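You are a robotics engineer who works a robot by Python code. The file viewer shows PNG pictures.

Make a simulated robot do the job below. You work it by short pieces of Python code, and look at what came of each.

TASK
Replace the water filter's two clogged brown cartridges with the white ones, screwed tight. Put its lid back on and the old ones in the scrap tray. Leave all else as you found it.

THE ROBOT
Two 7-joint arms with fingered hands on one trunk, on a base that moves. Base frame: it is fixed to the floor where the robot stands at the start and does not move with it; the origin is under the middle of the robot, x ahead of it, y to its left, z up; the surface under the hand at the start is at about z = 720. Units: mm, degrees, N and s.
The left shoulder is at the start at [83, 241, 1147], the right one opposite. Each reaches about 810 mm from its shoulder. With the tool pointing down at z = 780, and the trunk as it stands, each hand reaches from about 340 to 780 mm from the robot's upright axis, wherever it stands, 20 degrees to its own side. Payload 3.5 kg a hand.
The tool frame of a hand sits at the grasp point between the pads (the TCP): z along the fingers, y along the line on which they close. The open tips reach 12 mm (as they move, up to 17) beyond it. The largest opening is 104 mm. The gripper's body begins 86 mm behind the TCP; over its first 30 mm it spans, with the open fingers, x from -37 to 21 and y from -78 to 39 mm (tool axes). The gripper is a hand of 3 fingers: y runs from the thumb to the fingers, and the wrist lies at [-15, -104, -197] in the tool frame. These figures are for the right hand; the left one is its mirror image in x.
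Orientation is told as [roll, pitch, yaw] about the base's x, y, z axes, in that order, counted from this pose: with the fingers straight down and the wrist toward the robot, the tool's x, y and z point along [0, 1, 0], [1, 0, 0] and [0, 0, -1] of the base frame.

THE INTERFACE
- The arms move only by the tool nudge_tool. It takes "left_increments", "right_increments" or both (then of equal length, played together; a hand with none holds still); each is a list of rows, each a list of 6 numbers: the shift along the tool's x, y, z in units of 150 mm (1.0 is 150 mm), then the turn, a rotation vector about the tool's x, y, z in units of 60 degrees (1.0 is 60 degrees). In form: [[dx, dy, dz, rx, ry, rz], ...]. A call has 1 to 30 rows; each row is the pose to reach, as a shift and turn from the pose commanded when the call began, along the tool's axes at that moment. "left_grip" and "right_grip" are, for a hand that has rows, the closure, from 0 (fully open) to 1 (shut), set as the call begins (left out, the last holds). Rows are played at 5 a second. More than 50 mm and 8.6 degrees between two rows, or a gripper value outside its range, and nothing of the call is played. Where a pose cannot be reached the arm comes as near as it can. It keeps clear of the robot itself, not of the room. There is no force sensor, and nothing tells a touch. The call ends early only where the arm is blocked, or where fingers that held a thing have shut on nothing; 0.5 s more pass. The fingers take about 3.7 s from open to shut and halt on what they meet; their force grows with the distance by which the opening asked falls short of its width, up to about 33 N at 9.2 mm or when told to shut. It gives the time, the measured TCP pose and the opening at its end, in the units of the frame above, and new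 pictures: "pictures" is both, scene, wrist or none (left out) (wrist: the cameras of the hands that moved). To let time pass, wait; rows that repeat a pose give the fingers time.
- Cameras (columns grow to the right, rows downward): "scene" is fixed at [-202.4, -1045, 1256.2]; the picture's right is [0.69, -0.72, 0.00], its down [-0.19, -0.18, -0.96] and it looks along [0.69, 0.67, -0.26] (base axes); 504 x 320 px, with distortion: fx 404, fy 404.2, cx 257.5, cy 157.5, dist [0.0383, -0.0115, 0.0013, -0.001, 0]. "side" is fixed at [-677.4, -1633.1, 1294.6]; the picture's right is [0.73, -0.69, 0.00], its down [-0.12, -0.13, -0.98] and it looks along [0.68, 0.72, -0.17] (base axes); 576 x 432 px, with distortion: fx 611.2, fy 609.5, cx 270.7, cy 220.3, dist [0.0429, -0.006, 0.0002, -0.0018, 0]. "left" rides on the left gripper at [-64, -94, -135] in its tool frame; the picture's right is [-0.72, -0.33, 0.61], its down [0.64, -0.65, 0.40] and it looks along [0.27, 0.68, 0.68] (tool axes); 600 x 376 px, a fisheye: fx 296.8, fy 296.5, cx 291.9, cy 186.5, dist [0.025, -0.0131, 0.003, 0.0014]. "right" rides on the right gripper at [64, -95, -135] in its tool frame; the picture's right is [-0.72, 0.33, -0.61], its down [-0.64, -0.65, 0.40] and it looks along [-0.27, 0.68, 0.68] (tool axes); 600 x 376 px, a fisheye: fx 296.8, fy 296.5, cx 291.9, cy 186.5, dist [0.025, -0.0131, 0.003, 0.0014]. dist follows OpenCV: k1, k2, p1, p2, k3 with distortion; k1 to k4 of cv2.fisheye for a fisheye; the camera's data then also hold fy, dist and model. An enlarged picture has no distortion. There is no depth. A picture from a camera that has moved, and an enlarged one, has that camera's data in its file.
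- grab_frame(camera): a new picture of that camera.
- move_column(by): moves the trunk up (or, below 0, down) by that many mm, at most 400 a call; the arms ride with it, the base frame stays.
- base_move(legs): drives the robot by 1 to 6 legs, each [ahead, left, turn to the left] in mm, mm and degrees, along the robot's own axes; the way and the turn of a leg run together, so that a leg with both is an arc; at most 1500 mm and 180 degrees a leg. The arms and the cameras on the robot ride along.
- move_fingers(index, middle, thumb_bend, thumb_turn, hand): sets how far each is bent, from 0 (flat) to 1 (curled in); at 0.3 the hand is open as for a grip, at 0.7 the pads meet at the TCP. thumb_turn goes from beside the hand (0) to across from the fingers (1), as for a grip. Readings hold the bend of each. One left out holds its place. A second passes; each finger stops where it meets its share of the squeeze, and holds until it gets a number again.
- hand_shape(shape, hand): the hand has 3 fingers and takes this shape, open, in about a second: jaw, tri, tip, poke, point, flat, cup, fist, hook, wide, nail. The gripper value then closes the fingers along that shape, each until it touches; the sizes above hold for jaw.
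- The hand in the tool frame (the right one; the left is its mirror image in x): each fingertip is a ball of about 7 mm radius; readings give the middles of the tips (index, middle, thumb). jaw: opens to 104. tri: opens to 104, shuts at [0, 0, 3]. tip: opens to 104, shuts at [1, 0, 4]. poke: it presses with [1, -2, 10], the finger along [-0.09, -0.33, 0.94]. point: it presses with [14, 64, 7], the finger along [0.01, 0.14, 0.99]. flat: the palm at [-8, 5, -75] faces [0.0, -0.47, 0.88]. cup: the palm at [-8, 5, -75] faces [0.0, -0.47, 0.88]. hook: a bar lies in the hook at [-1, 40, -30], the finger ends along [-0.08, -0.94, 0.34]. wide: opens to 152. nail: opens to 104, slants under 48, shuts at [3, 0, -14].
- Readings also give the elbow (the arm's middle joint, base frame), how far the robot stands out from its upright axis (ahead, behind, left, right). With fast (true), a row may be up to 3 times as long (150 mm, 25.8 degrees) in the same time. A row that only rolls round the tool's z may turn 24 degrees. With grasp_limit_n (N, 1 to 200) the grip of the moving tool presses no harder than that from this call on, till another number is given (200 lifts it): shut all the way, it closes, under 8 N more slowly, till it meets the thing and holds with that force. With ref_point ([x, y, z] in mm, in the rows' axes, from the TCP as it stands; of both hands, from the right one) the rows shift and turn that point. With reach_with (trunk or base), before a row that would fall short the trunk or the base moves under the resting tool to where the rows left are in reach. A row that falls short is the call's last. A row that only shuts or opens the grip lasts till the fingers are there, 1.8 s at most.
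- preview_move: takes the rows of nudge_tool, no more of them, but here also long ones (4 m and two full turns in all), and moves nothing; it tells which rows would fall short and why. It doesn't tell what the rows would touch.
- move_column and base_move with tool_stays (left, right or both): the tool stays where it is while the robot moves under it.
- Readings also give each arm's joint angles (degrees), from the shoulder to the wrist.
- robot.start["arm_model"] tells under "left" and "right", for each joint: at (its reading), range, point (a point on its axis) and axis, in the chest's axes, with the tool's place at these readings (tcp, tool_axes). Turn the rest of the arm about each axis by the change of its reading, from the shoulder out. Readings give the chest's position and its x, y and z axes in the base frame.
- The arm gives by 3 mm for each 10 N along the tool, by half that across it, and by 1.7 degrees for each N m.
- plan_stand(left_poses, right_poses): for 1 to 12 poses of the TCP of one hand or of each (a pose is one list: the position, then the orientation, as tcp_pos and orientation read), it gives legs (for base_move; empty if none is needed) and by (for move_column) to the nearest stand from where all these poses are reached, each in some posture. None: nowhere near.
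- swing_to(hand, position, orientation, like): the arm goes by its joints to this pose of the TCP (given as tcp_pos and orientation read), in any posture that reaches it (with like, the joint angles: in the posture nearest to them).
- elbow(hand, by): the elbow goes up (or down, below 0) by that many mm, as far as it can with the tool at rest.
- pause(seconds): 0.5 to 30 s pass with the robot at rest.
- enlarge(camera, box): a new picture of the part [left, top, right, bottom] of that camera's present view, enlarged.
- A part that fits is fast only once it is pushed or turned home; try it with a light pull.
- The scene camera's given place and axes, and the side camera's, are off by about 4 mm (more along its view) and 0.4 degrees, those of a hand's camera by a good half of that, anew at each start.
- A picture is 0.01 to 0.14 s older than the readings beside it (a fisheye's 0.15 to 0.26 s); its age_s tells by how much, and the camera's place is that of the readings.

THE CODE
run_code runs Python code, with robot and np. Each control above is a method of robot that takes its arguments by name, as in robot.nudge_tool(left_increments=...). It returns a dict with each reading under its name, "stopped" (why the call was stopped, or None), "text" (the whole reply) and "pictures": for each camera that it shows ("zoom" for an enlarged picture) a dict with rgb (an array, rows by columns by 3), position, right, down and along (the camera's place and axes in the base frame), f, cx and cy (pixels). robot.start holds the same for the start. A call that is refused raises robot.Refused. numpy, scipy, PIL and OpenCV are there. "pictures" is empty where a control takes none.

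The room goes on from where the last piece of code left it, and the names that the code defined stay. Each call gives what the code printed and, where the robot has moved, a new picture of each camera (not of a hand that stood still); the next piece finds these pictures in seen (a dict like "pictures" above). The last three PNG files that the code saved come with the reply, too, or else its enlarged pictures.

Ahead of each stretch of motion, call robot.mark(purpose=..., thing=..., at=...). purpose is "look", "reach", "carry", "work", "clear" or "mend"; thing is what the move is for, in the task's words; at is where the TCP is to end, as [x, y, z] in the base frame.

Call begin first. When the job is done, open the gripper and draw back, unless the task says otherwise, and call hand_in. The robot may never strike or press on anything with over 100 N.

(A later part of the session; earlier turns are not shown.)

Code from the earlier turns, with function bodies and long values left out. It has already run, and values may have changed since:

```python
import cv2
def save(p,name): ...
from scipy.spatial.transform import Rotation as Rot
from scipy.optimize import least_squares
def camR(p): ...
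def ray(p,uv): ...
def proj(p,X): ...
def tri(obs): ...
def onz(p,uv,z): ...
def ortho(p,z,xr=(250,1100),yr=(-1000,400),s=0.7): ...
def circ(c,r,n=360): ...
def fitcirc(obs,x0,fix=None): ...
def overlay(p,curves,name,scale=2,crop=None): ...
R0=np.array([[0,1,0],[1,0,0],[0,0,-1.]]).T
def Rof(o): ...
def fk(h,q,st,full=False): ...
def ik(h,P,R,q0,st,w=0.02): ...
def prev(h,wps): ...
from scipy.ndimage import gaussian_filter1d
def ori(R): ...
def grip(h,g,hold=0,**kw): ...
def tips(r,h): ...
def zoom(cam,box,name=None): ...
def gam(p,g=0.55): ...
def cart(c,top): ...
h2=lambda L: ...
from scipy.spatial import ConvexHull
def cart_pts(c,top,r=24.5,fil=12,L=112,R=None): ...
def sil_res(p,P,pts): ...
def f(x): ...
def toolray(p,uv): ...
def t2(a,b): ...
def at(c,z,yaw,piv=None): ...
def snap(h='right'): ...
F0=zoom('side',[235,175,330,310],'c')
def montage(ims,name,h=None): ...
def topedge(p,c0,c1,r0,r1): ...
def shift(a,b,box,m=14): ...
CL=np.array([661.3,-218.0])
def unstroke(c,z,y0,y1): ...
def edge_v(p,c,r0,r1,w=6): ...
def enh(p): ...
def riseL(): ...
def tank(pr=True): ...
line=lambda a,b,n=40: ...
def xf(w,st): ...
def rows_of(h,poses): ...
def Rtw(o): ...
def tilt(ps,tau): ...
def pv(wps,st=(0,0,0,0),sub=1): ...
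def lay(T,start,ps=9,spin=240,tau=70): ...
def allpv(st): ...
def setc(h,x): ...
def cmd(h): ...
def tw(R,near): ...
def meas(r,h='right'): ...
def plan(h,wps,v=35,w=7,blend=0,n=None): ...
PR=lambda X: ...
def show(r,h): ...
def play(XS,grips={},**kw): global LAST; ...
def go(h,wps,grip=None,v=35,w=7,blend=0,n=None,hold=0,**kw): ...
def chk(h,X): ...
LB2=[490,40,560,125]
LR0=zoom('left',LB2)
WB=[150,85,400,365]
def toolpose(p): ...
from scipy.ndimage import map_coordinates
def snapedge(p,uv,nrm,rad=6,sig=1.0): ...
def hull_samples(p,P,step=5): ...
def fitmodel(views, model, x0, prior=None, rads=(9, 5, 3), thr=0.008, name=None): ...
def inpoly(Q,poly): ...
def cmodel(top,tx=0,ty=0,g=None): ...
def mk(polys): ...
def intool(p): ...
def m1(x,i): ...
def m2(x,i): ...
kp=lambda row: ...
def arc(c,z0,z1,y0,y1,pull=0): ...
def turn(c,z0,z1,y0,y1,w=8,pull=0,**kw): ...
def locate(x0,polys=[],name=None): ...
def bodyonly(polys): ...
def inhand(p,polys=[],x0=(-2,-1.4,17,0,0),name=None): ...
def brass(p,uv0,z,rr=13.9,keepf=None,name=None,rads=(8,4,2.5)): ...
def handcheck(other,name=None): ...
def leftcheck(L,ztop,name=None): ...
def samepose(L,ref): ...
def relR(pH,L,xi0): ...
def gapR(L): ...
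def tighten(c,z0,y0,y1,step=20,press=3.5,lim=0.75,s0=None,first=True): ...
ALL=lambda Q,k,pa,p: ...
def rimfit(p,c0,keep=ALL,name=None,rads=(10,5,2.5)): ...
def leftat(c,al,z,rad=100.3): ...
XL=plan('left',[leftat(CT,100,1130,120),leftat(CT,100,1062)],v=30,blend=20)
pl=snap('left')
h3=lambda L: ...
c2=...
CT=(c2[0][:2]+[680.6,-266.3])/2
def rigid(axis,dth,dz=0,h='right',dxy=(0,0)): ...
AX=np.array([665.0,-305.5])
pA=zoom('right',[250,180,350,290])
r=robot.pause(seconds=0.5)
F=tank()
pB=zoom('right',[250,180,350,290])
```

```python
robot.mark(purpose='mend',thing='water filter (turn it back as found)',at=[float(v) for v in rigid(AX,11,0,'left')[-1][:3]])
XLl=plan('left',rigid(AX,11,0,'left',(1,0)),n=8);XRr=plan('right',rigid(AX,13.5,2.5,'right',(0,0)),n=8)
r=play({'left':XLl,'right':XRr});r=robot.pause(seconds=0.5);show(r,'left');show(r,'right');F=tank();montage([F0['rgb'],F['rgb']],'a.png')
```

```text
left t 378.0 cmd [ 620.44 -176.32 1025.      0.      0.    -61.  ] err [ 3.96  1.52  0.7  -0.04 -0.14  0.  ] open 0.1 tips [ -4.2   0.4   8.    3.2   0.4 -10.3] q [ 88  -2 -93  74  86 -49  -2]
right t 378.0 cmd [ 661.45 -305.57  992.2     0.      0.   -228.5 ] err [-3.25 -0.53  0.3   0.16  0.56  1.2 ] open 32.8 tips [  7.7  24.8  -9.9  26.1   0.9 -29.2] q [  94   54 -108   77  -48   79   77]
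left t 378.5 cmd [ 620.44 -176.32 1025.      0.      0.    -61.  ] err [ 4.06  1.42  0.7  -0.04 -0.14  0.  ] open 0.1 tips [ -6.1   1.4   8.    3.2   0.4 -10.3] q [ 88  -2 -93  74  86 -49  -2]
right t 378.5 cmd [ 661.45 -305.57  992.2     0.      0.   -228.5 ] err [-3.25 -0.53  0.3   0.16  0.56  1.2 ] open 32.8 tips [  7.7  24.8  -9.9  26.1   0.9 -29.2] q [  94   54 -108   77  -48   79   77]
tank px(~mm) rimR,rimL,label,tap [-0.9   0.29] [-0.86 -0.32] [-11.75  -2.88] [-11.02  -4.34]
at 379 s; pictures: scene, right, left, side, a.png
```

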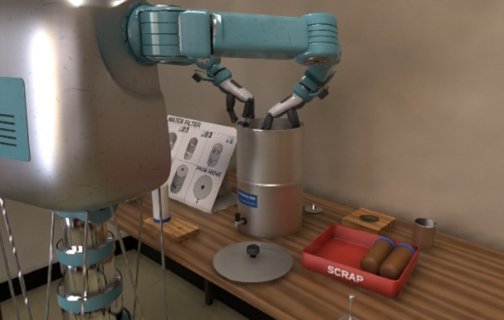

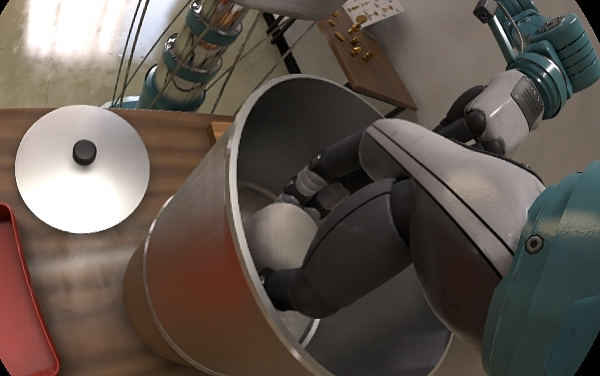

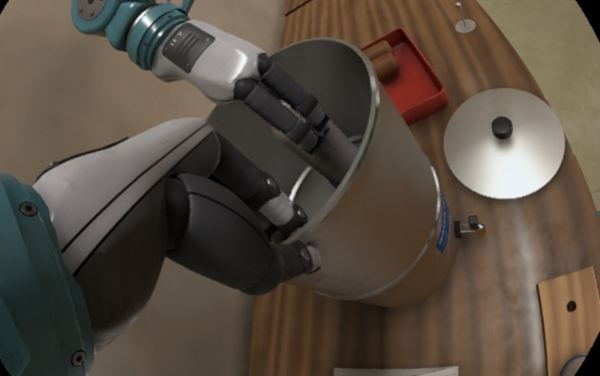

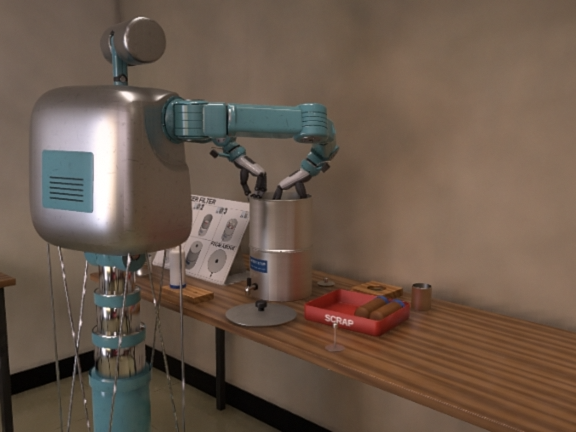

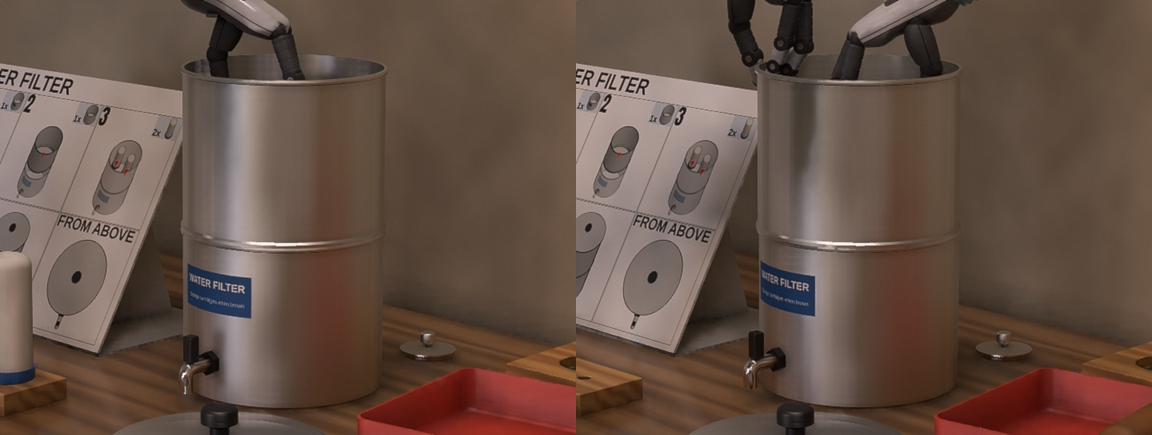

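```python
C0=np.array([663.,-263.])
XLl=plan('left',rigid(C0,6,0,'left',(0,0)),n=5);XRr=plan('right',rigid(C0,6,0,'right',(0,0)),n=5)
r=play({'left':XLl,'right':XRr});F=tank()
robot.mark(purpose='clear',thing='first white cartridge',at=[666,-305,1080])
tr=cmd('right');tr[:2]+=0.7*(meas(r,'right')-tr)[:2];tl=cmd('left');tl[:2]+=0.6*(meas(r,'left')-tl)[:2]
r=play({'left':np.array([tl]*6),'right':np.array([tr]*6)},{'left':0.7,'right':0.455});F=tank();montage([F0['rgb'],F['rgb']],'a.png')
```

```text
left t 380.0 cmd [ 611.62 -181.24 1025.      0.      0.    -55.  ] err [ 3.68  0.24  1.   -0.11 -0.2   0.  ] open 0.1 tips [ -5.4   0.4   9.5   4.2   0.  -10.5] q [ 87  -2 -92  79  76 -51  12]
right t 380.0 cmd [ 665.91 -305.5   992.2     0.      0.   -222.5 ] err [-3.31 -1.3  -0.6  -0.26  0.62  1.6 ] open 32.8 tips [  8.1  26.2  -9.9  26.1   1.5 -28.6] q [  94   51 -108   73  -48   83   71]
tank px(~mm) rimR,rimL,label,tap [-0.96  0.59] [-0.44  0.01] [-8.88 -1.85] [-8.65 -2.88]
left t 382.0 cmd [ 613.83 -181.1  1025.      0.      0.    -55.  ] err [ 1.37  0.8   1.6  -0.14  0.02  0.2 ] open 32.2 tips [ -6.5  22.1  11.6  21.8   0.7 -25.1] q [ 87  -2 -92  79  76 -51  12]
right t 382.0 cmd [ 663.59 -306.41  992.2     0.      0.   -222.5 ] err [-0.69 -0.49 -0.5  -0.01  0.28  0.1 ] open 57.2 tips [  6.   35.6 -11.1  35.8  -0.2 -36.9] q [  94   52 -107   74  -48   82   72]
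tank px(~mm) rimR,rimL,label,tap [-0.28  0.35] [-0.12 -0.06] [-8.89 -1.93] [-8.72 -2.95]
at 382 s; pictures: scene, right, left, side, a.png
```

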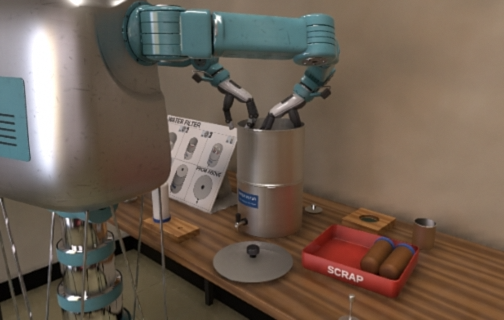

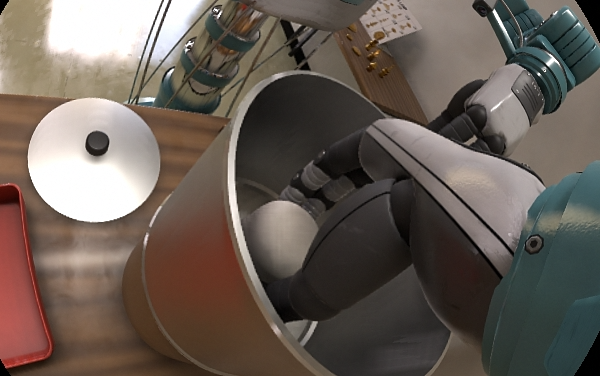

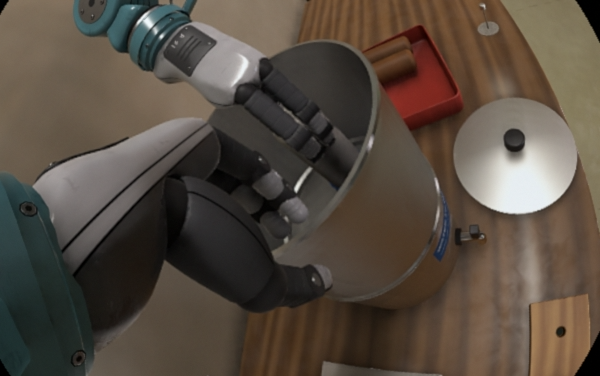

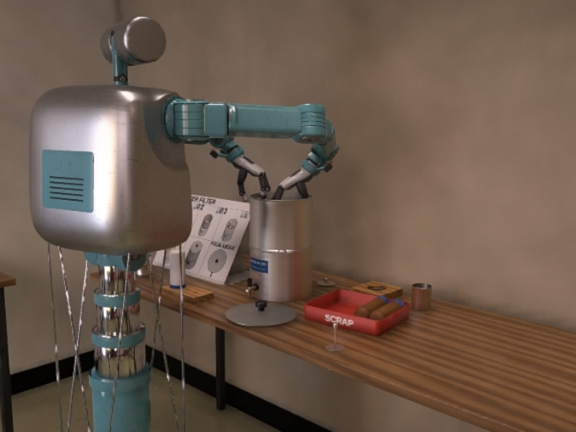

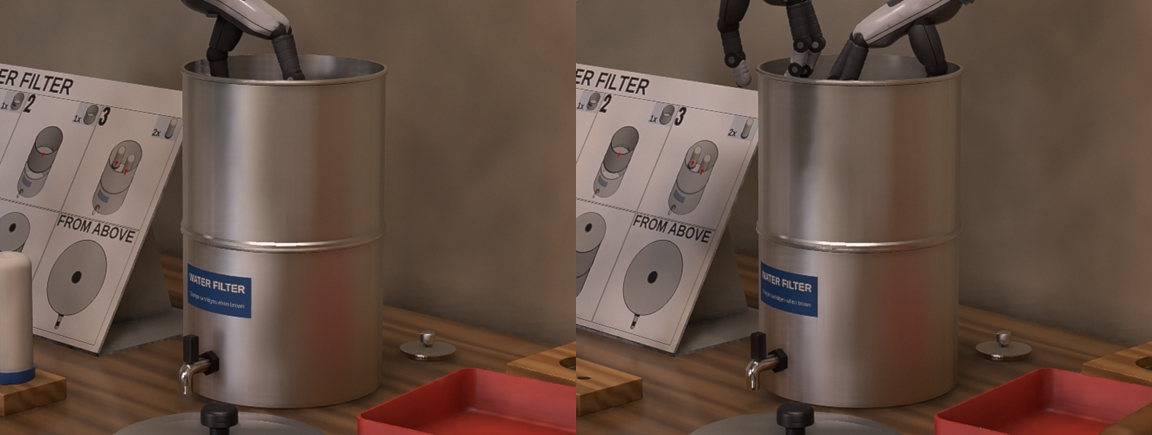

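```python
WA=np.array([420.0,-37.5])
cl=cmd('left');cr=cmd('right')
XR=plan('right',[np.r_[cr[:2],1050,0,0,cr[5]+6],[650,-300,1095,0,0,-190],[560,-240,1095,0,0,-125],[450,-90,1040,0,0,-70],at(WA,950,-48),at(WA,894,-45)],v=38,w=8,blend=20)
XL=plan('left',[np.r_[cl[:2],1085,0,0,cl[5]],[680,20,1230,0,0,-38],[685,115,1290,0,0,-28]],v=36,blend=20);print(len(XR),len(XL))
XL=np.vstack([XL]+[XL[-1:]]*(len(XR)-len(XL)))
print(robot.preview_move(right_increments=rows_of('right',PR(XR)),left_increments=rows_of('left',PR(XL)))['text'])
for a,b in list(zip(XR,XL))[::2]:print(a.round(),b.round(),round(np.hypot(a[0]-663,a[1]+263)),'Rcam',(a[:3]+Rtw(a[3:])@[64,-95,-135]).round())
```

```text
26 13
every row is in reach
left fingertips at the last pose, as now bent (base frame): [[702.0, 100.0, 1287.0], [710.0, 115.0, 1287.0], [664.0, 126.0, 1288.0]]
right fingertips at the last pose, as now bent (base frame): [[451.0, -58.0, 890.0], [439.0, -71.0, 890.0], [395.0, -12.0, 891.0]]
[ 664. -306. 1012.    0.    0. -220.] [ 614. -181. 1045.    0.    0.  -55.] 43 Rcam [ 694. -417. 1147.]
[ 660. -305. 1063.    0.    0. -209.] [ 622. -156. 1102.    0.    0.  -53.] 42 Rcam [ 712. -407. 1198.]
[ 651. -301. 1088.    0.    0. -194.] [ 640. -101. 1143.    0.    0.  -48.] 39 Rcam [ 729. -385. 1223.]
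[ 633. -289. 1095.    0.    0. -178.] [ 659.  -45. 1183.    0.    0.  -43.] 39 Rcam [ 731. -350. 1230.]
[ 612. -275. 1095.    0.    0. -163.] [ 676.   12. 1224.    0.    0.  -39.] 52 Rcam [ 722. -307. 1230.]
[ 591. -260. 1095.    0.    0. -147.] [ 683.   71. 1262.    0.    0.  -33.] 72 Rcam [ 705. -263. 1230.]
[ 569. -246. 1095.    0.    0. -132.] [ 685.  115. 1290.    0.    0.  -28.] 95 Rcam [ 680. -218. 1230.]
[ 542. -216. 1086.    0.    0. -116.] [ 685.  115. 1290.    0.    0.  -28.] 129 Rcam [ 642. -159. 1221.]
[ 512. -174. 1071.    0.    0. -101.] [ 685.  115. 1290.    0.    0.  -28.] 176 Rcam [ 592.  -93. 1206.]
[ 481. -132. 1055.    0.    0.  -85.] [ 685.  115. 1290.    0.    0.  -28.] 225 Rcam [ 537.  -32. 1190.]
[ 451.  -90. 1035.    0.    0.  -70.] [ 685.  115. 1290.    0.    0.  -28.] 273 Rcam [ 479.   21. 1170.]
[431. -54. 978.   0.   0. -55.] [ 685.  115. 1290.    0.    0.  -28.] 312 Rcam [ 429.   61. 1113.]
[422. -37. 910.   0.   0. -46.] [ 685.  115. 1290.    0.    0.  -28.] 330 Rcam [ 402.   75. 1045.]
at 382 s; pictures: scene, side
```

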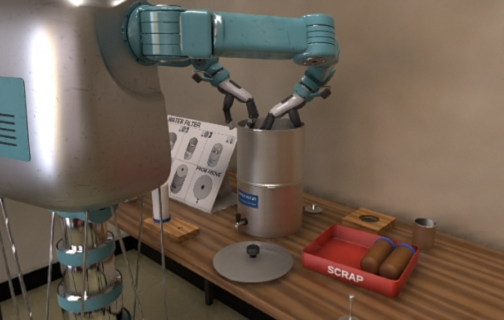

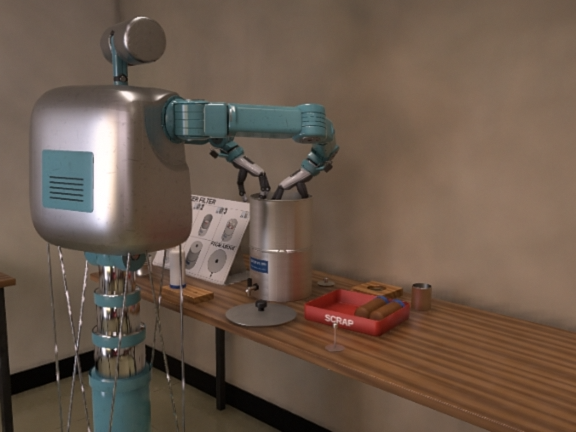

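```python
robot.mark(purpose='reach',thing='second white cartridge',at=[float(v) for v in at(WA,852,-45)[:3]])
r=play({'right':XR,'left':XL});print(r['right_elbow'])
r=robot.pause(seconds=0.5);show(r,'right');LAST=r
p=zoom('right',WB);x,stem,e=inhand(p,[],(-2,-1.5,-25,0,0),name='a.png');print(x,stem,e)
m=meas(r);print(m[:3]+Rtw(m[3:])@R0.T@x[:3])
LT8=zoom('left',LB2);print(gapR(LT8));montage([gam(LR0)['rgb'],gam(LT8)['rgb']],'b.png');LF8=zoom('left',[452,20,582,130]);tank();
```

```text
right t 387.6 cmd [422.05 -37.15 894.     0.     0.   -45.  ] err [ 0.45 -1.05 -1.7  -0.21  0.21  0.  ] open 57.2 tips [  6.   35.6 -11.1  35.8  -0.2 -36.9] q [  73  -12 -110   96 -116  114   -5]
left t 387.6 cmd [ 685.  115. 1290.    0.    0.  -28.] err [ 2.8  -0.1   1.4  -0.13  0.18  0.1 ] open 32.2 tips [ -6.5  22.1  11.6  21.8   0.7 -25.1] q [111  21 -75  62  95 -79  -1]
[493.0, -195.7, 1163.7]
right t 388.1 cmd [422.05 -37.15 894.     0.     0.   -45.  ] err [ 0.25 -1.05 -1.8   0.    0.14 -0.1 ] open 57.2 tips [  6.   35.6 -11.1  35.8  -0.2 -36.9] q [  73  -12 -110   96 -116  114   -5]
[ -4.85  -0.24 -26.01   0.22   0.09] [  -5.06    0.27 -161.01] 0.03
[418.64 -34.94 866.2 ]
(np.float64(479.09), np.float64(509.96), np.float64(30.87))
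tank px(~mm) rimR,rimL,label,tap [-0.35  0.05] [-0.56 -0.05] [-8.93 -1.92] [-8.7  -2.88]
at 388 s; pictures: scene, right, left, side, a.png, b.png
```

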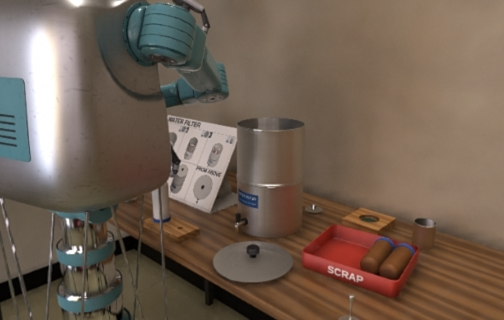

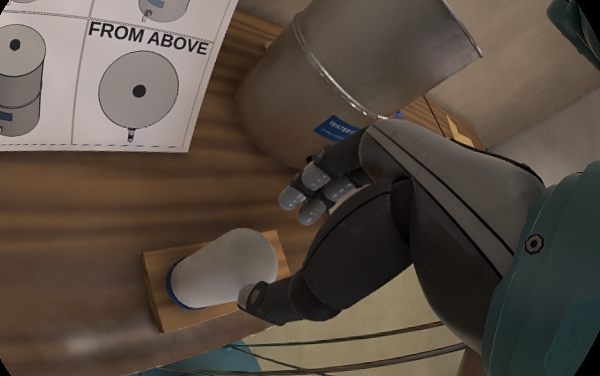

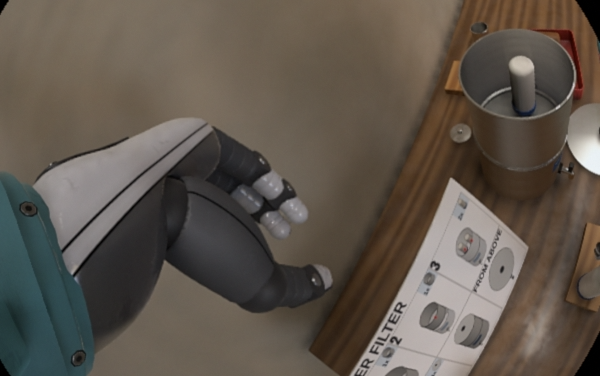

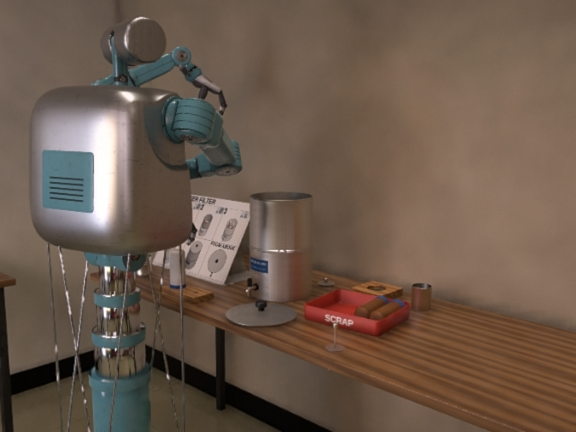

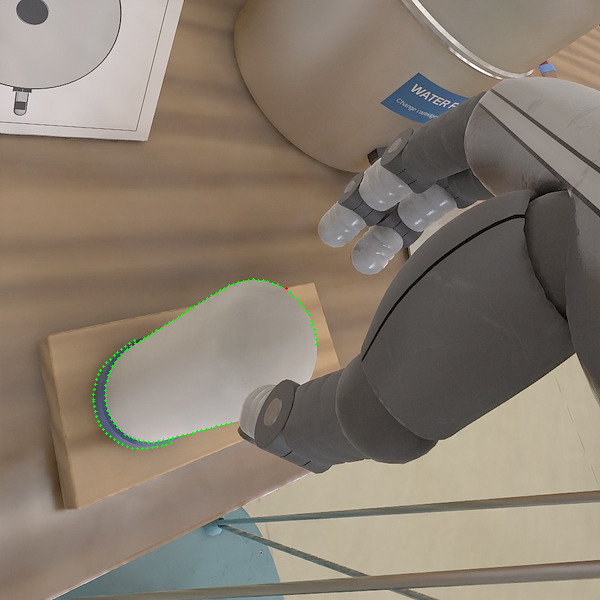

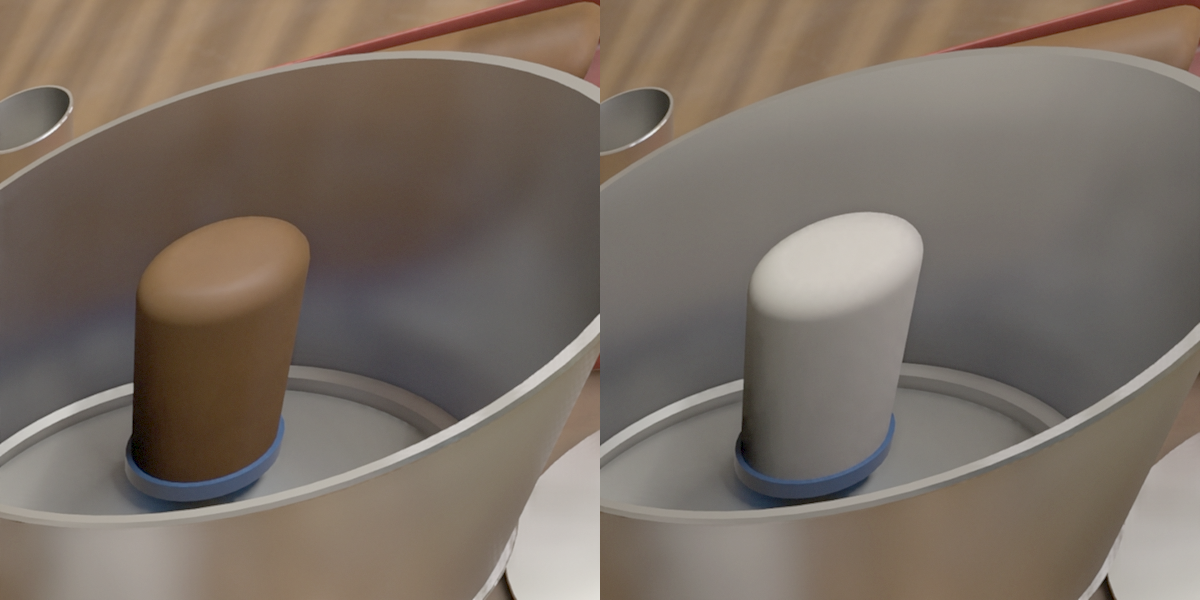

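```python
REF=np.array([-2.3,-1.5,17.])
c=cmd('right');d=Rtw(c[3:])@R0.T@(x[:3]-REF);print(d)
t=c.copy();t[:3]+=d;mid=t.copy();mid[2]=882
X=plan('right',[mid,t],v=10);txt=robot.preview_move(right_increments=rows_of('right',PR(X)))['text'];print(txt);assert txt.startswith('every')
r=play({'right':X});print(r['right_elbow'])
r=grip('right',1.0,grasp_limit_n=200);p=zoom('right',WB);print(inhand(p,name='a.png'))
robot.mark(purpose='carry',thing='second white cartridge',at=[float(v) for v in at(CL,1003,40)[:3]])
t2_=t.copy();t2_[2]+=30
r=go('right',[t2_],v=9)
p=zoom('right',WB);XI=inhand(p,name='b.png')[0];print(XI)
print(fitmodel([(LT8,mk([]))],lambda x,i:cmodel(np.r_[x,1011]),[662,-305],rads=(12,5,3,2)),fitmodel([(LR0,mk([]))],lambda x,i:cmodel(np.r_[x,1011]),[665,-305],rads=(12,5,3,2)))
print(fitcirc([(LT8,[(5,500),(100,510),(200,507),(300,490),(400,454),(500,402),(590,337),(440,53),(60,156)])],[662,-262,1038,99],{2:1038})[0],fitcirc([(LR0,[(5,507),(100,514),(200,510),(300,490),(400,451),(500,395),(590,321),(420,58),(200,92),(60,153)])],[662,-262,1038,99],{2:1038})[0])
```

```text
[ -0.92   2.69 -43.01]
every row is in reach
right fingertips at the last pose, as now bent (base frame): [[450.0, -55.0, 847.0], [438.0, -68.0, 847.0], [394.0, -9.0, 848.0]]
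right t 389.8 cmd [421.13 -34.45 850.99   0.     0.   -45.  ] err [-0.13 -1.25 -0.59 -0.07  0.21 -0.1 ] open 57.2 tips [  6.   35.6 -11.1  35.8  -0.2 -36.9] q [  63  -11 -109   89 -128  115  -11]
[469.6, -208.7, 1116.2]
right t 391.4 cmd [421.13 -34.45 850.99   0.     0.   -45.  ] err [-0.13 -1.05 -0.59  0.07  0.21 -0.1 ] open 35.1 tips [  5.6  25.1 -11.2  27.    1.4 -28. ] q [  63  -11 -109   89 -128  115  -11]
(array([-2.25, -2.9 , 16.64,  0.45, -0.29]), array([  -1.57,   -1.83, -118.35]), 0.19)
right t 392.8 cmd [421.13 -34.45 880.99   0.     0.   -45.  ] err [ 0.37 -0.55 -0.79  0.07  0.21 -0.1 ] open 34.9 tips [  6.7  25.6 -11.2  27.   -0.3 -28.5] q [  69  -12 -110   93 -121  115   -7]
[-2.41 -3.18 15.88  1.17 -0.32]
(array([ 663.92, -306.42]), 0.519235889955894) (array([ 665.6 , -305.47]), 0.2875374526834662)
[ 663.1 -265.3 1038.    99. ] [ 664.9 -264.5 1038.    99.1]
at 393 s; pictures: scene, right, side, a.png, b.png
```

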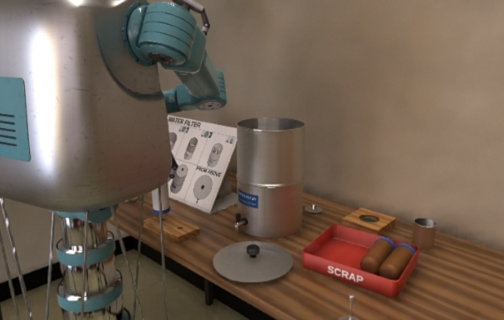

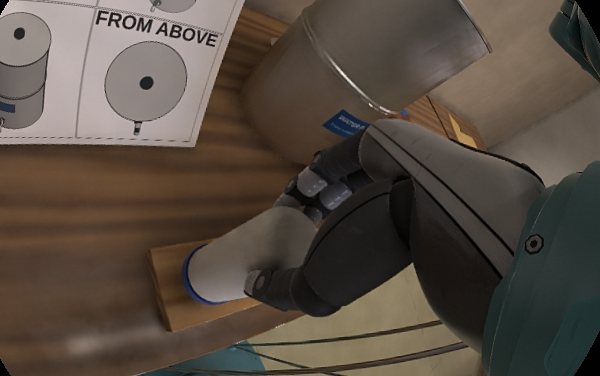

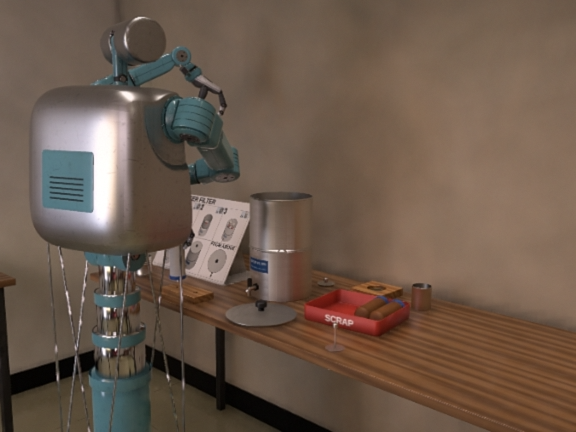

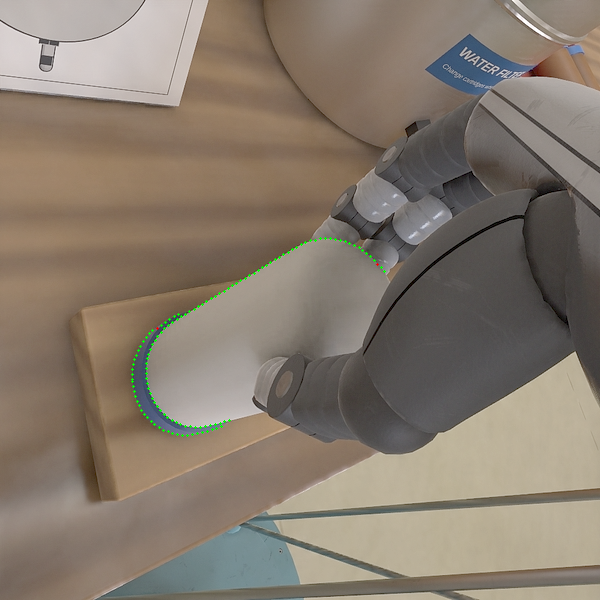

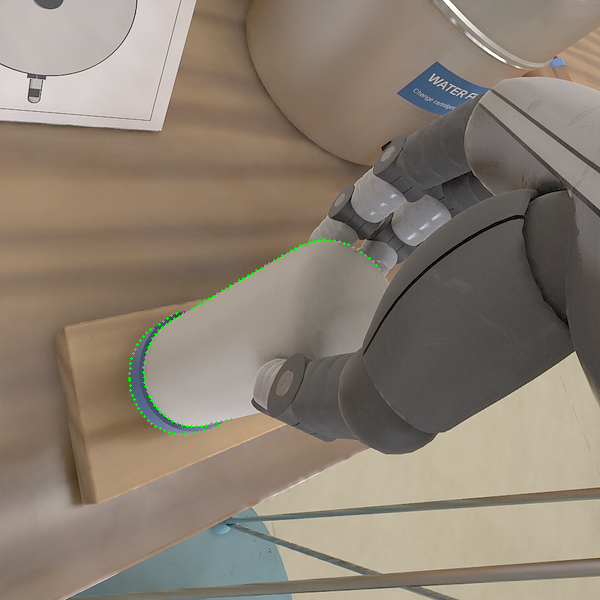

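```python
CL=np.array([660.8,-218.2]);PV=[-3.2,-1.8,0]
hov=np.array(at(CL,1095,40,PV));hov[3:5]=[-.9,-.3]
wp=[np.r_[t[:2]+[8,-6],1000,0,0,-45],[530,-125,1182,0,0,-25],at(CL,1186,18,PV),np.r_[hov[:2],1135,-.9,-.3,33],hov]
X=plan('right',wp,v=36,w=8,blend=18)
for x in X:
    s=x[:3]+Rtw(x[3:])@[-1.5,-2,119];print(s[2].round(),np.hypot(s[0]-662.5,s[1]+262.5).round(),end=' | ')
txt=robot.preview_move(right_increments=rows_of('right',PR(X)))['text'];print(txt);assert txt.startswith('every')
r=play({'right':X})
r=robot.pause(seconds=0.5);show(r,'right');LAST=r
p=zoom('right',WB);PJ0=p;print(inhand(p,x0=XI,name='a.png'),toolpose(p))
PJs=zoom('right',[145,255,220,325],'b')
LJ0=zoom('left',[470,10,580,130],'c')
```

```text
782.0 332.0 | 817.0 329.0 | 853.0 326.0 | 887.0 318.0 | 916.0 299.0 | 945.0 277.0 | 974.0 256.0 | 1004.0 235.0 | 1032.0 214.0 | 1057.0 192.0 | 1064.0 165.0 | 1064.0 136.0 | 1065.0 107.0 | 1066.0 80.0 | 1065.0 56.0 | 1051.0 46.0 | 1024.0 44.0 | 992.0 44.0 | 976.0 44.0 | every row is in reach
right fingertips at the last pose, as now bent (base frame): [[676.0, -193.0, 1090.0], [688.0, -206.0, 1090.0], [639.0, -233.0, 1092.0]]
right t 397.1 cmd [ 660.12 -214.59 1095.     -0.9    -0.3    40.  ] err [ 2.08 -1.11  1.1  -0.25  0.12  0.01] open 34.6 tips [  6.7  25.6 -11.2  27.   -0.3 -28.5] q [ 116   60 -113  121 -109   53 -135]
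right t 397.6 cmd [ 660.12 -214.59 1095.     -0.9    -0.3    40.  ] err [ 2.38 -1.21  1.1  -0.11  0.11 -0.1 ] open 34.6 tips [  6.7  25.6 -11.2  27.   -0.3 -28.5] q [ 116   60 -113  121 -109   53 -135]
(array([-2.96, -3.03, 15.89,  1.1 , -0.7 ]), array([  -1.31,   -0.45, -119.07]), 0.03) [ 661.13 -215.97 1096.     -1.07   -0.31   39.72]
at 398 s; pictures: scene, right, side, a.png, b.png, c.png
```

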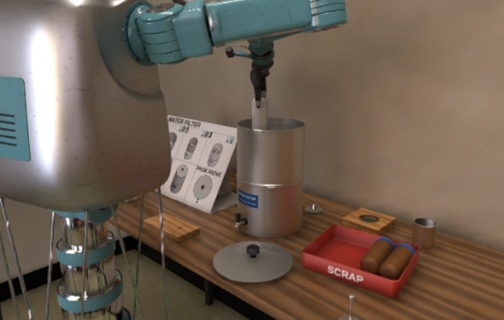

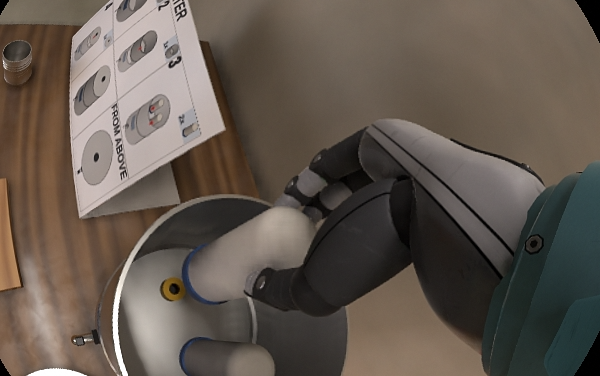

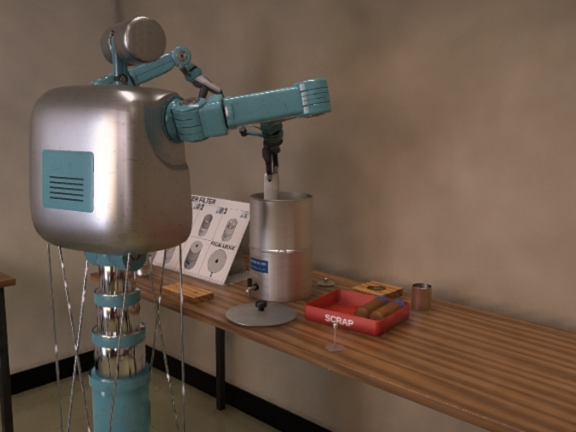

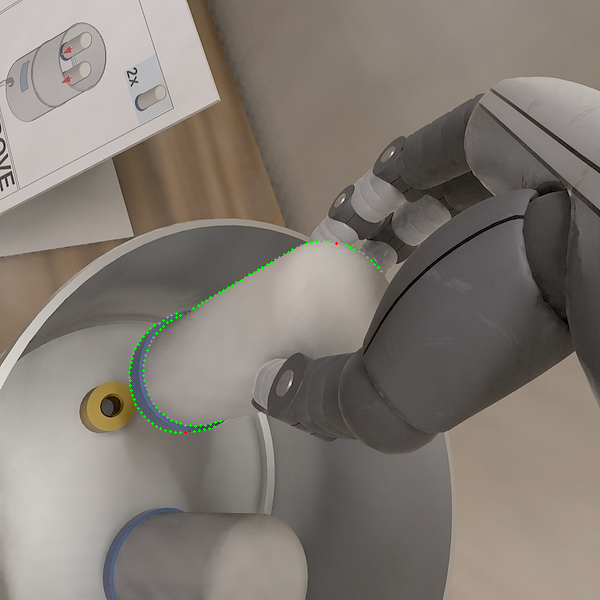

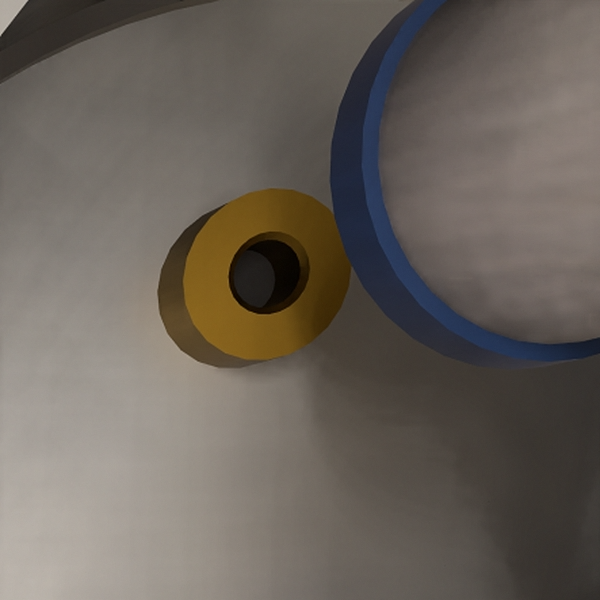

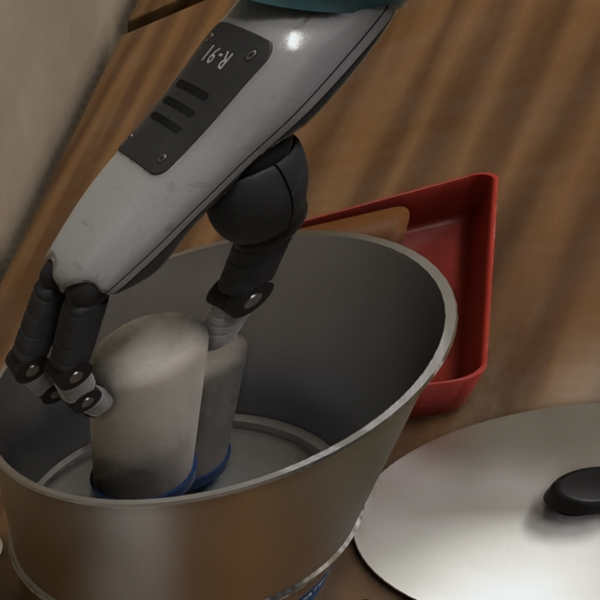

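```python
sJ=brass(PJs,(269,272),888,keepf=lambda Q,k,pa,p:Q[:,0]<326);print('socket',sJ)
xi,stem,e=inhand(PJ0,x0=XI);XI=xi;tp=toolpose(PJ0);Rt=Rtw(tp[3:])@R0.T
stJ=tp[:3]+Rt@stem;print('stem',stJ,'top',tp[:3]+Rt@xi[:3],'stem-socket',stJ-sJ[0])
def fitfixed(p,polys,c0,z,free=False,name=None):
    xy,e=fitmodel([(p,bodyonly(polys))],lambda x,i:cmodel(np.r_[x,z]),c0,rads=(10,5),thr=.003)
    if free: return fitmodel([(p,mk(polys))],lambda x,i:cmodel(x),np.r_[xy,z],rads=(4,3,2),thr=.003,name=name)
    return fitmodel([(p,mk(polys))],lambda x,i:cmodel(np.r_[x,z]),xy,rads=(4,3,2),thr=.003,name=name)
PJr=zoom('right',[165,290,285,376])
rc,e=fitfixed(PJr,[],[663,-306],1011,name='a.png');print('right cart in hand cam',rc,e,fitfixed(PJr,[],[663,-306],1011,True));VEC=sJ[0][:2]-rc;print('VEC',VEC)
LJ1=zoom('left',[490,50,545,125]);q=LJ1
held=lambda c,z:cmodel(np.r_[c,z])
def polyof(p,P,grow=4):
    uv=proj(p,P);v=uv[ConvexHull(uv).vertices];c=v.mean(0);return v+(v-c)/np.linalg.norm(v-c,axis=1)[:,None]*grow
rimin=polyof(q,circ([663,-265,1038],97,90),0)
def keepL(polys): 
    f=mk(polys);return lambda Q,k,pa,p:f(Q,k,pa,p)&inpoly(Q,rimin)
tp_=tips(LAST,'right');fing=[polyof(q,np.vstack([circ(t_+[0,0,dz],13,12) for dz in (-8,30)])) for t_ in tp_]
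xh,e=fitmodel([(q,keepL(fing))],lambda x,i:cmodel(np.r_[x[:2],1112],0,x[2]),[662,-218,0],rads=(12,6,3,2),thr=.003,name='b.png');print('left cam held',xh,e)
xr,e=fitmodel([(q,keepL(fing+[polyof(q,np.vstack(held(xh[:2],1112)))]))],lambda x,i:cmodel(np.r_[x,1011]),[663,-306],rads=(10,5,3,2),thr=.003,name='c.png');print('left cam right cart',xr,e)
print('stem - socket by left cam',xh[:2]+[-135*np.radians(xh[2]),0]-xr-VEC)
```

```text
socket (array([ 659.34, -221.25,  888.  ]), np.float64(13.872791121366802), array([269.14, 271.99]))
stem [ 661.05 -219.38  976.97] top [ 660.71 -219.9  1111.97] stem-socket [ 1.7   1.87 88.97]
right cart in hand cam [ 661.23 -308.32] 0.4306598001581392 (array([ 661.24, -308.35, 1010.95]), 0.4211807161453862)
VEC [-1.89 87.07]
left cam held [ 664.79 -216.53    0.37] 0.4958889617034963
left cam right cart [ 663.83 -306.47] 0.2449986836678022
stem - socket by left cam [1.97 2.87]
at 398 s; pictures: a.png, b.png, c.png
```

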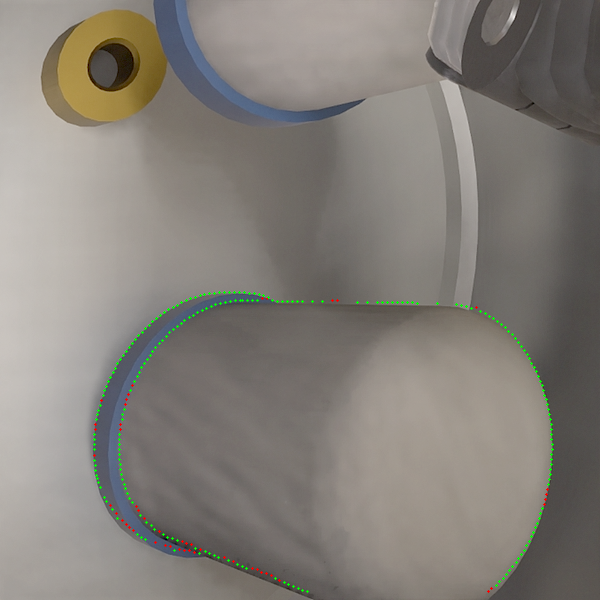

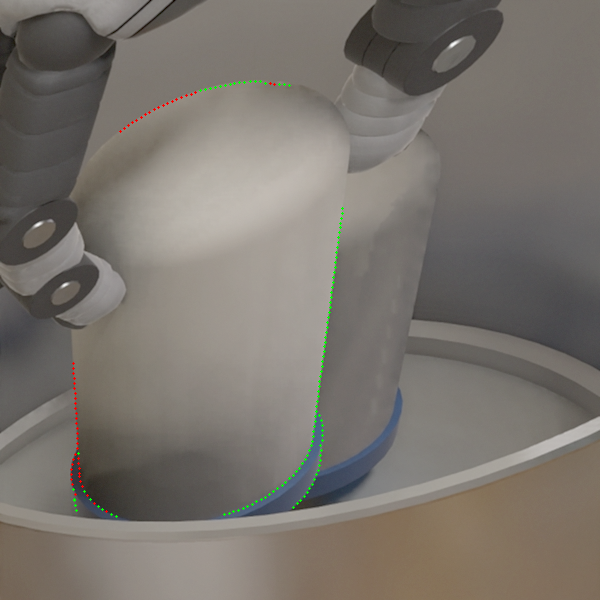

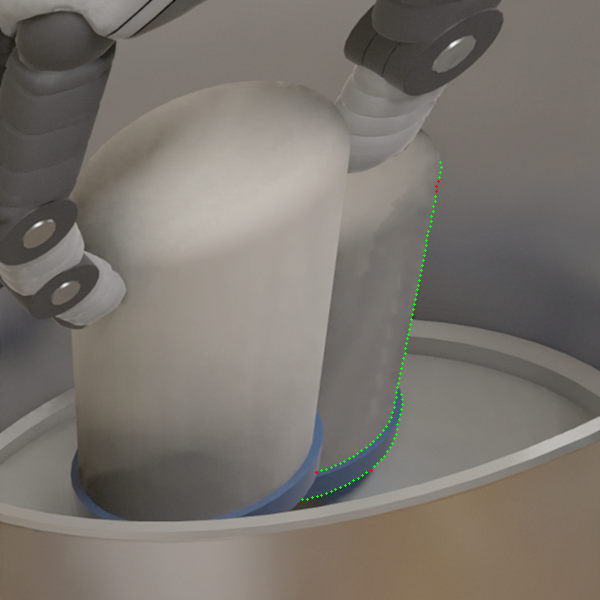

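```python
t=cmd('right')+[-1.7,-1.9,0,0,0,0];t[2]=1010.5
m_=t.copy();m_[2]=1050
r=go('right',[m_,t],v=14)
r=robot.pause(seconds=0.5);show(r,'right');LAST=r
def relL(ztop):
    global XI
    p=zoom('right',WB);tp=toolpose(p);Rt=Rtw(tp[3:])@R0.T
    rp=polyof(p,circ([661,-264,1038],96,90),0);outside=lambda Q:~inpoly(Q,rp)
    xi,stem,e=inhand(p,[[(0,200),(150,240),(122,380),(118,600),(0,600)]],x0=XI,name='a.png');st=tp[:3]+Rt@stem
    pr_=zoom('right',[215,270,400,376]);c,e2=fitfixed(pr_,[polyof(pr_,np.vstack([circ(tp[:3]+Rtw(tp[3:])@[0,-45,zz],16,12) for zz in (5,-50,-90)]))],tp[:2]+[1.5,-90.5],1011,True,name='b.png')
    print('inhand',xi,e,'right cart',c,round(e2,2),'| stem-socket',st[:2]-c[:2]-VEC,'height over seated',st[2]+135-c[2],'bottom-top',(st-tp[:3]-Rt@xi[:3])[:2])
    q=zoom('left',[490,50,545,125]);tp_=tips(LAST,'right');fing=[polyof(q,np.vstack([circ(t_+[0,0,dz],14,12) for dz in (-8,40)])) for t_ in tp_]
    xh,e=fitmodel([(q,keepL(fing))],lambda x,i:cmodel(np.r_[x[:2],ztop]),[662.5,-218],rads=(10,6,3,2),thr=.003,name='c.png')
    xr,e=fitmodel([(q,keepL(fing+[polyof(q,np.vstack(held(xh[:2],ztop)))]))],lambda x,i:cmodel(np.r_[x,1011]),[663.8,-306.4],rads=(8,5,3,2),thr=.003)
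    print('left cam top - socket',xh-xr-VEC,xh,xr);return p,q
pJ1,qJ1=relL(1026.5)
```

```text
right t 399.7 cmd [ 658.42 -216.49 1010.5    -0.9    -0.3    40.  ] err [-1.42  0.39 -2.4  -0.18  0.18 -0.1 ] open 34.6 tips [  6.7  25.6 -11.2  27.    1.4 -28.7] q [ 104   59 -116  120 -126   46 -126]
right t 400.2 cmd [ 658.42 -216.49 1010.5    -0.9    -0.3    40.  ] err [-1.42  0.29 -1.9  -0.11  0.11 -0.1 ] open 34.6 tips [  6.7  25.6 -11.2  27.    1.4 -28.7] q [ 104   59 -116  120 -126   46 -126]
inhand [-5.76 -1.52 19.09  1.18 -0.47] 0.56 right cart [ 661.44 -308.16 1011.28] 0.24 | stem-socket [-5.64 -0.29] height over seated 17.011292078571614 bottom-top [-0.3   0.41]
left cam top - socket [-2.66  1.47] [ 659.52 -217.75] [ 664.07 -306.3 ]
at 400 s; pictures: scene, right, side, a.png, b.png, c.png
```

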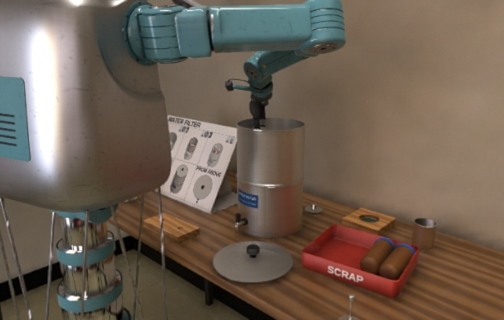

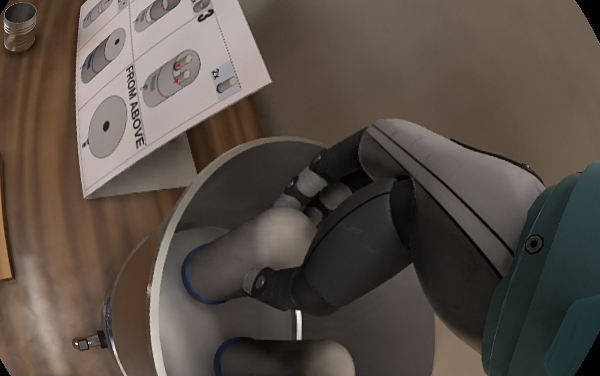

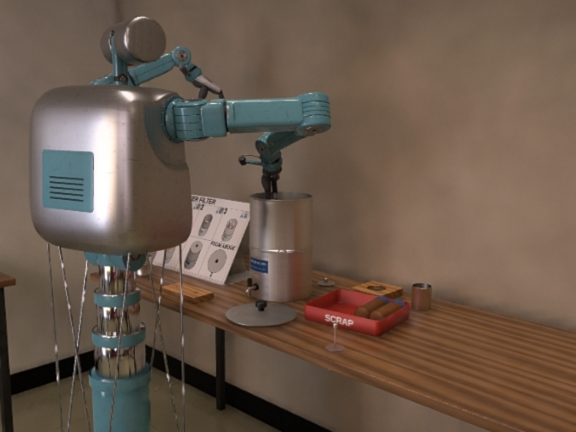

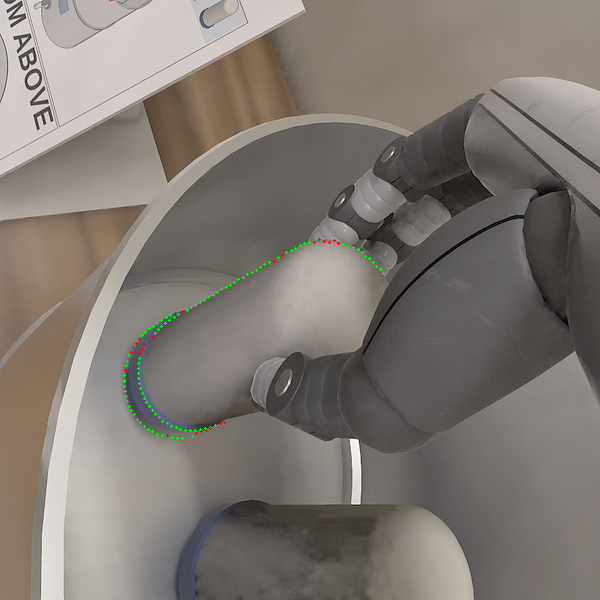

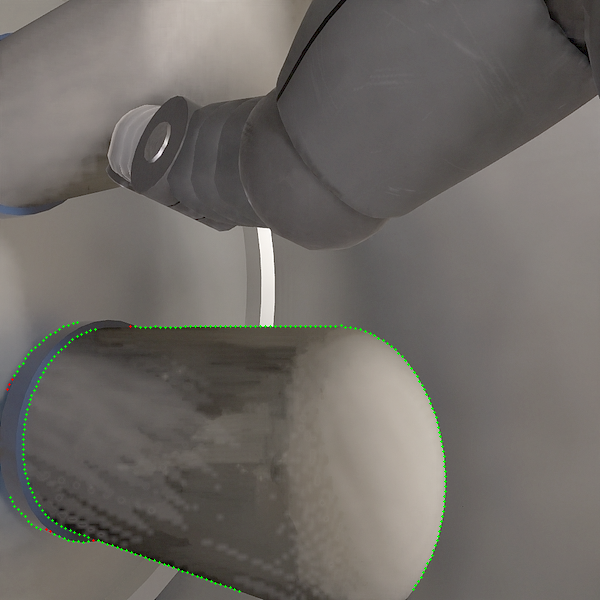

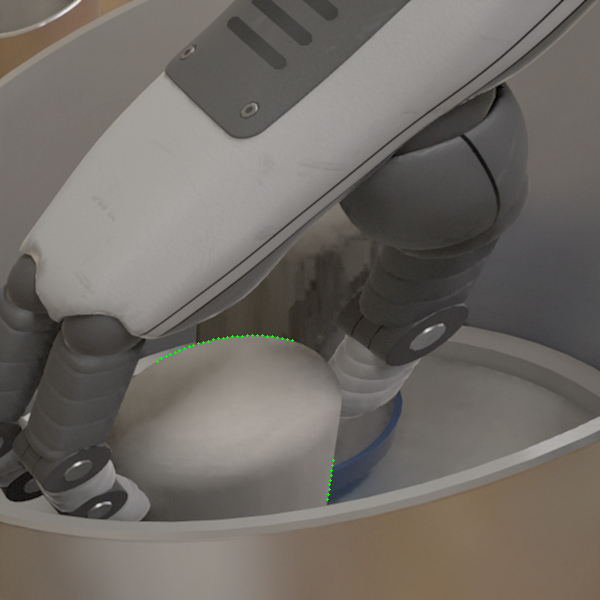

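```python
def collarpts(p,x,rad=7):
    # blue-edge points: inner edge against the body, outer edge against the floor
    q=intool(p);parts=cmodel(x[:3],x[3],x[4]);im=cv2.GaussianBlur(p['rgb'].astype(float),(0,0),.8);b=(im[...,2]-im[...,0])/(im.sum(2)+6);out=[]
    for k,sg in ((0,1),(1,-1)):
        Q,N=hull_samples(q,parts[k],3);m=(Q[:,0]<185)&(Q[:,1]>322);s=np.arange(-rad,rad+.01,.25);E=[]
        for a,n in zip(Q[m],N[m]):
            P=a+s[:,None]*n;g=sg*gaussian_filter1d(map_coordinates(b,[P[:,1],P[:,0]],order=1),2,order=1);E.append(P[g.argmax()])
        out.append(np.array(E))
    return out
def stemshift(p,x):
    E=collarpts(p,x);q=intool(p)
    f=lambda v:np.concatenate([sil_res(q,P+[v[0]-100,v[1]-100,0],e) for P,e in zip(cmodel(x[:3],x[3],x[4]),E)])
    s=least_squares(f,[100.,100.],diff_step=3e-4,loss='soft_l1');return s.x-100,round(float(np.median(np.abs(s.fun))),2)
d0,e0=stemshift(PJ0,XI);d1,e1=stemshift(pJ1,XI);print(d0,e0,d1,e1)
STEM0=XI[:3]+Rot.from_rotvec(np.radians([XI[3],XI[4],0])).apply([0,0,-135])
tp=toolpose(pJ1);st=tp[:3]+Rtw(tp[3:])@R0.T@(STEM0+np.r_[d1-d0,0]);print(tp,'stem-socket',st[:2]-[661.44,-308.16]-VEC,st[2]+135-1011.2)
montage([cv2.resize(gam(x)['rgb'][290:460,100:270],None,fx=3.5,fy=3.5) for x in (PJ0,pJ1)],'a.png')
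```

```text
[-0.04 -0.13] 0.51 [-0.09  0.2 ] 0.46
[ 657.75 -217.28 1009.13   -1.03   -0.27   39.67] stem-socket [-2.22  0.7 ] 13.892981880738944
at 400 s; pictures: a.png
```

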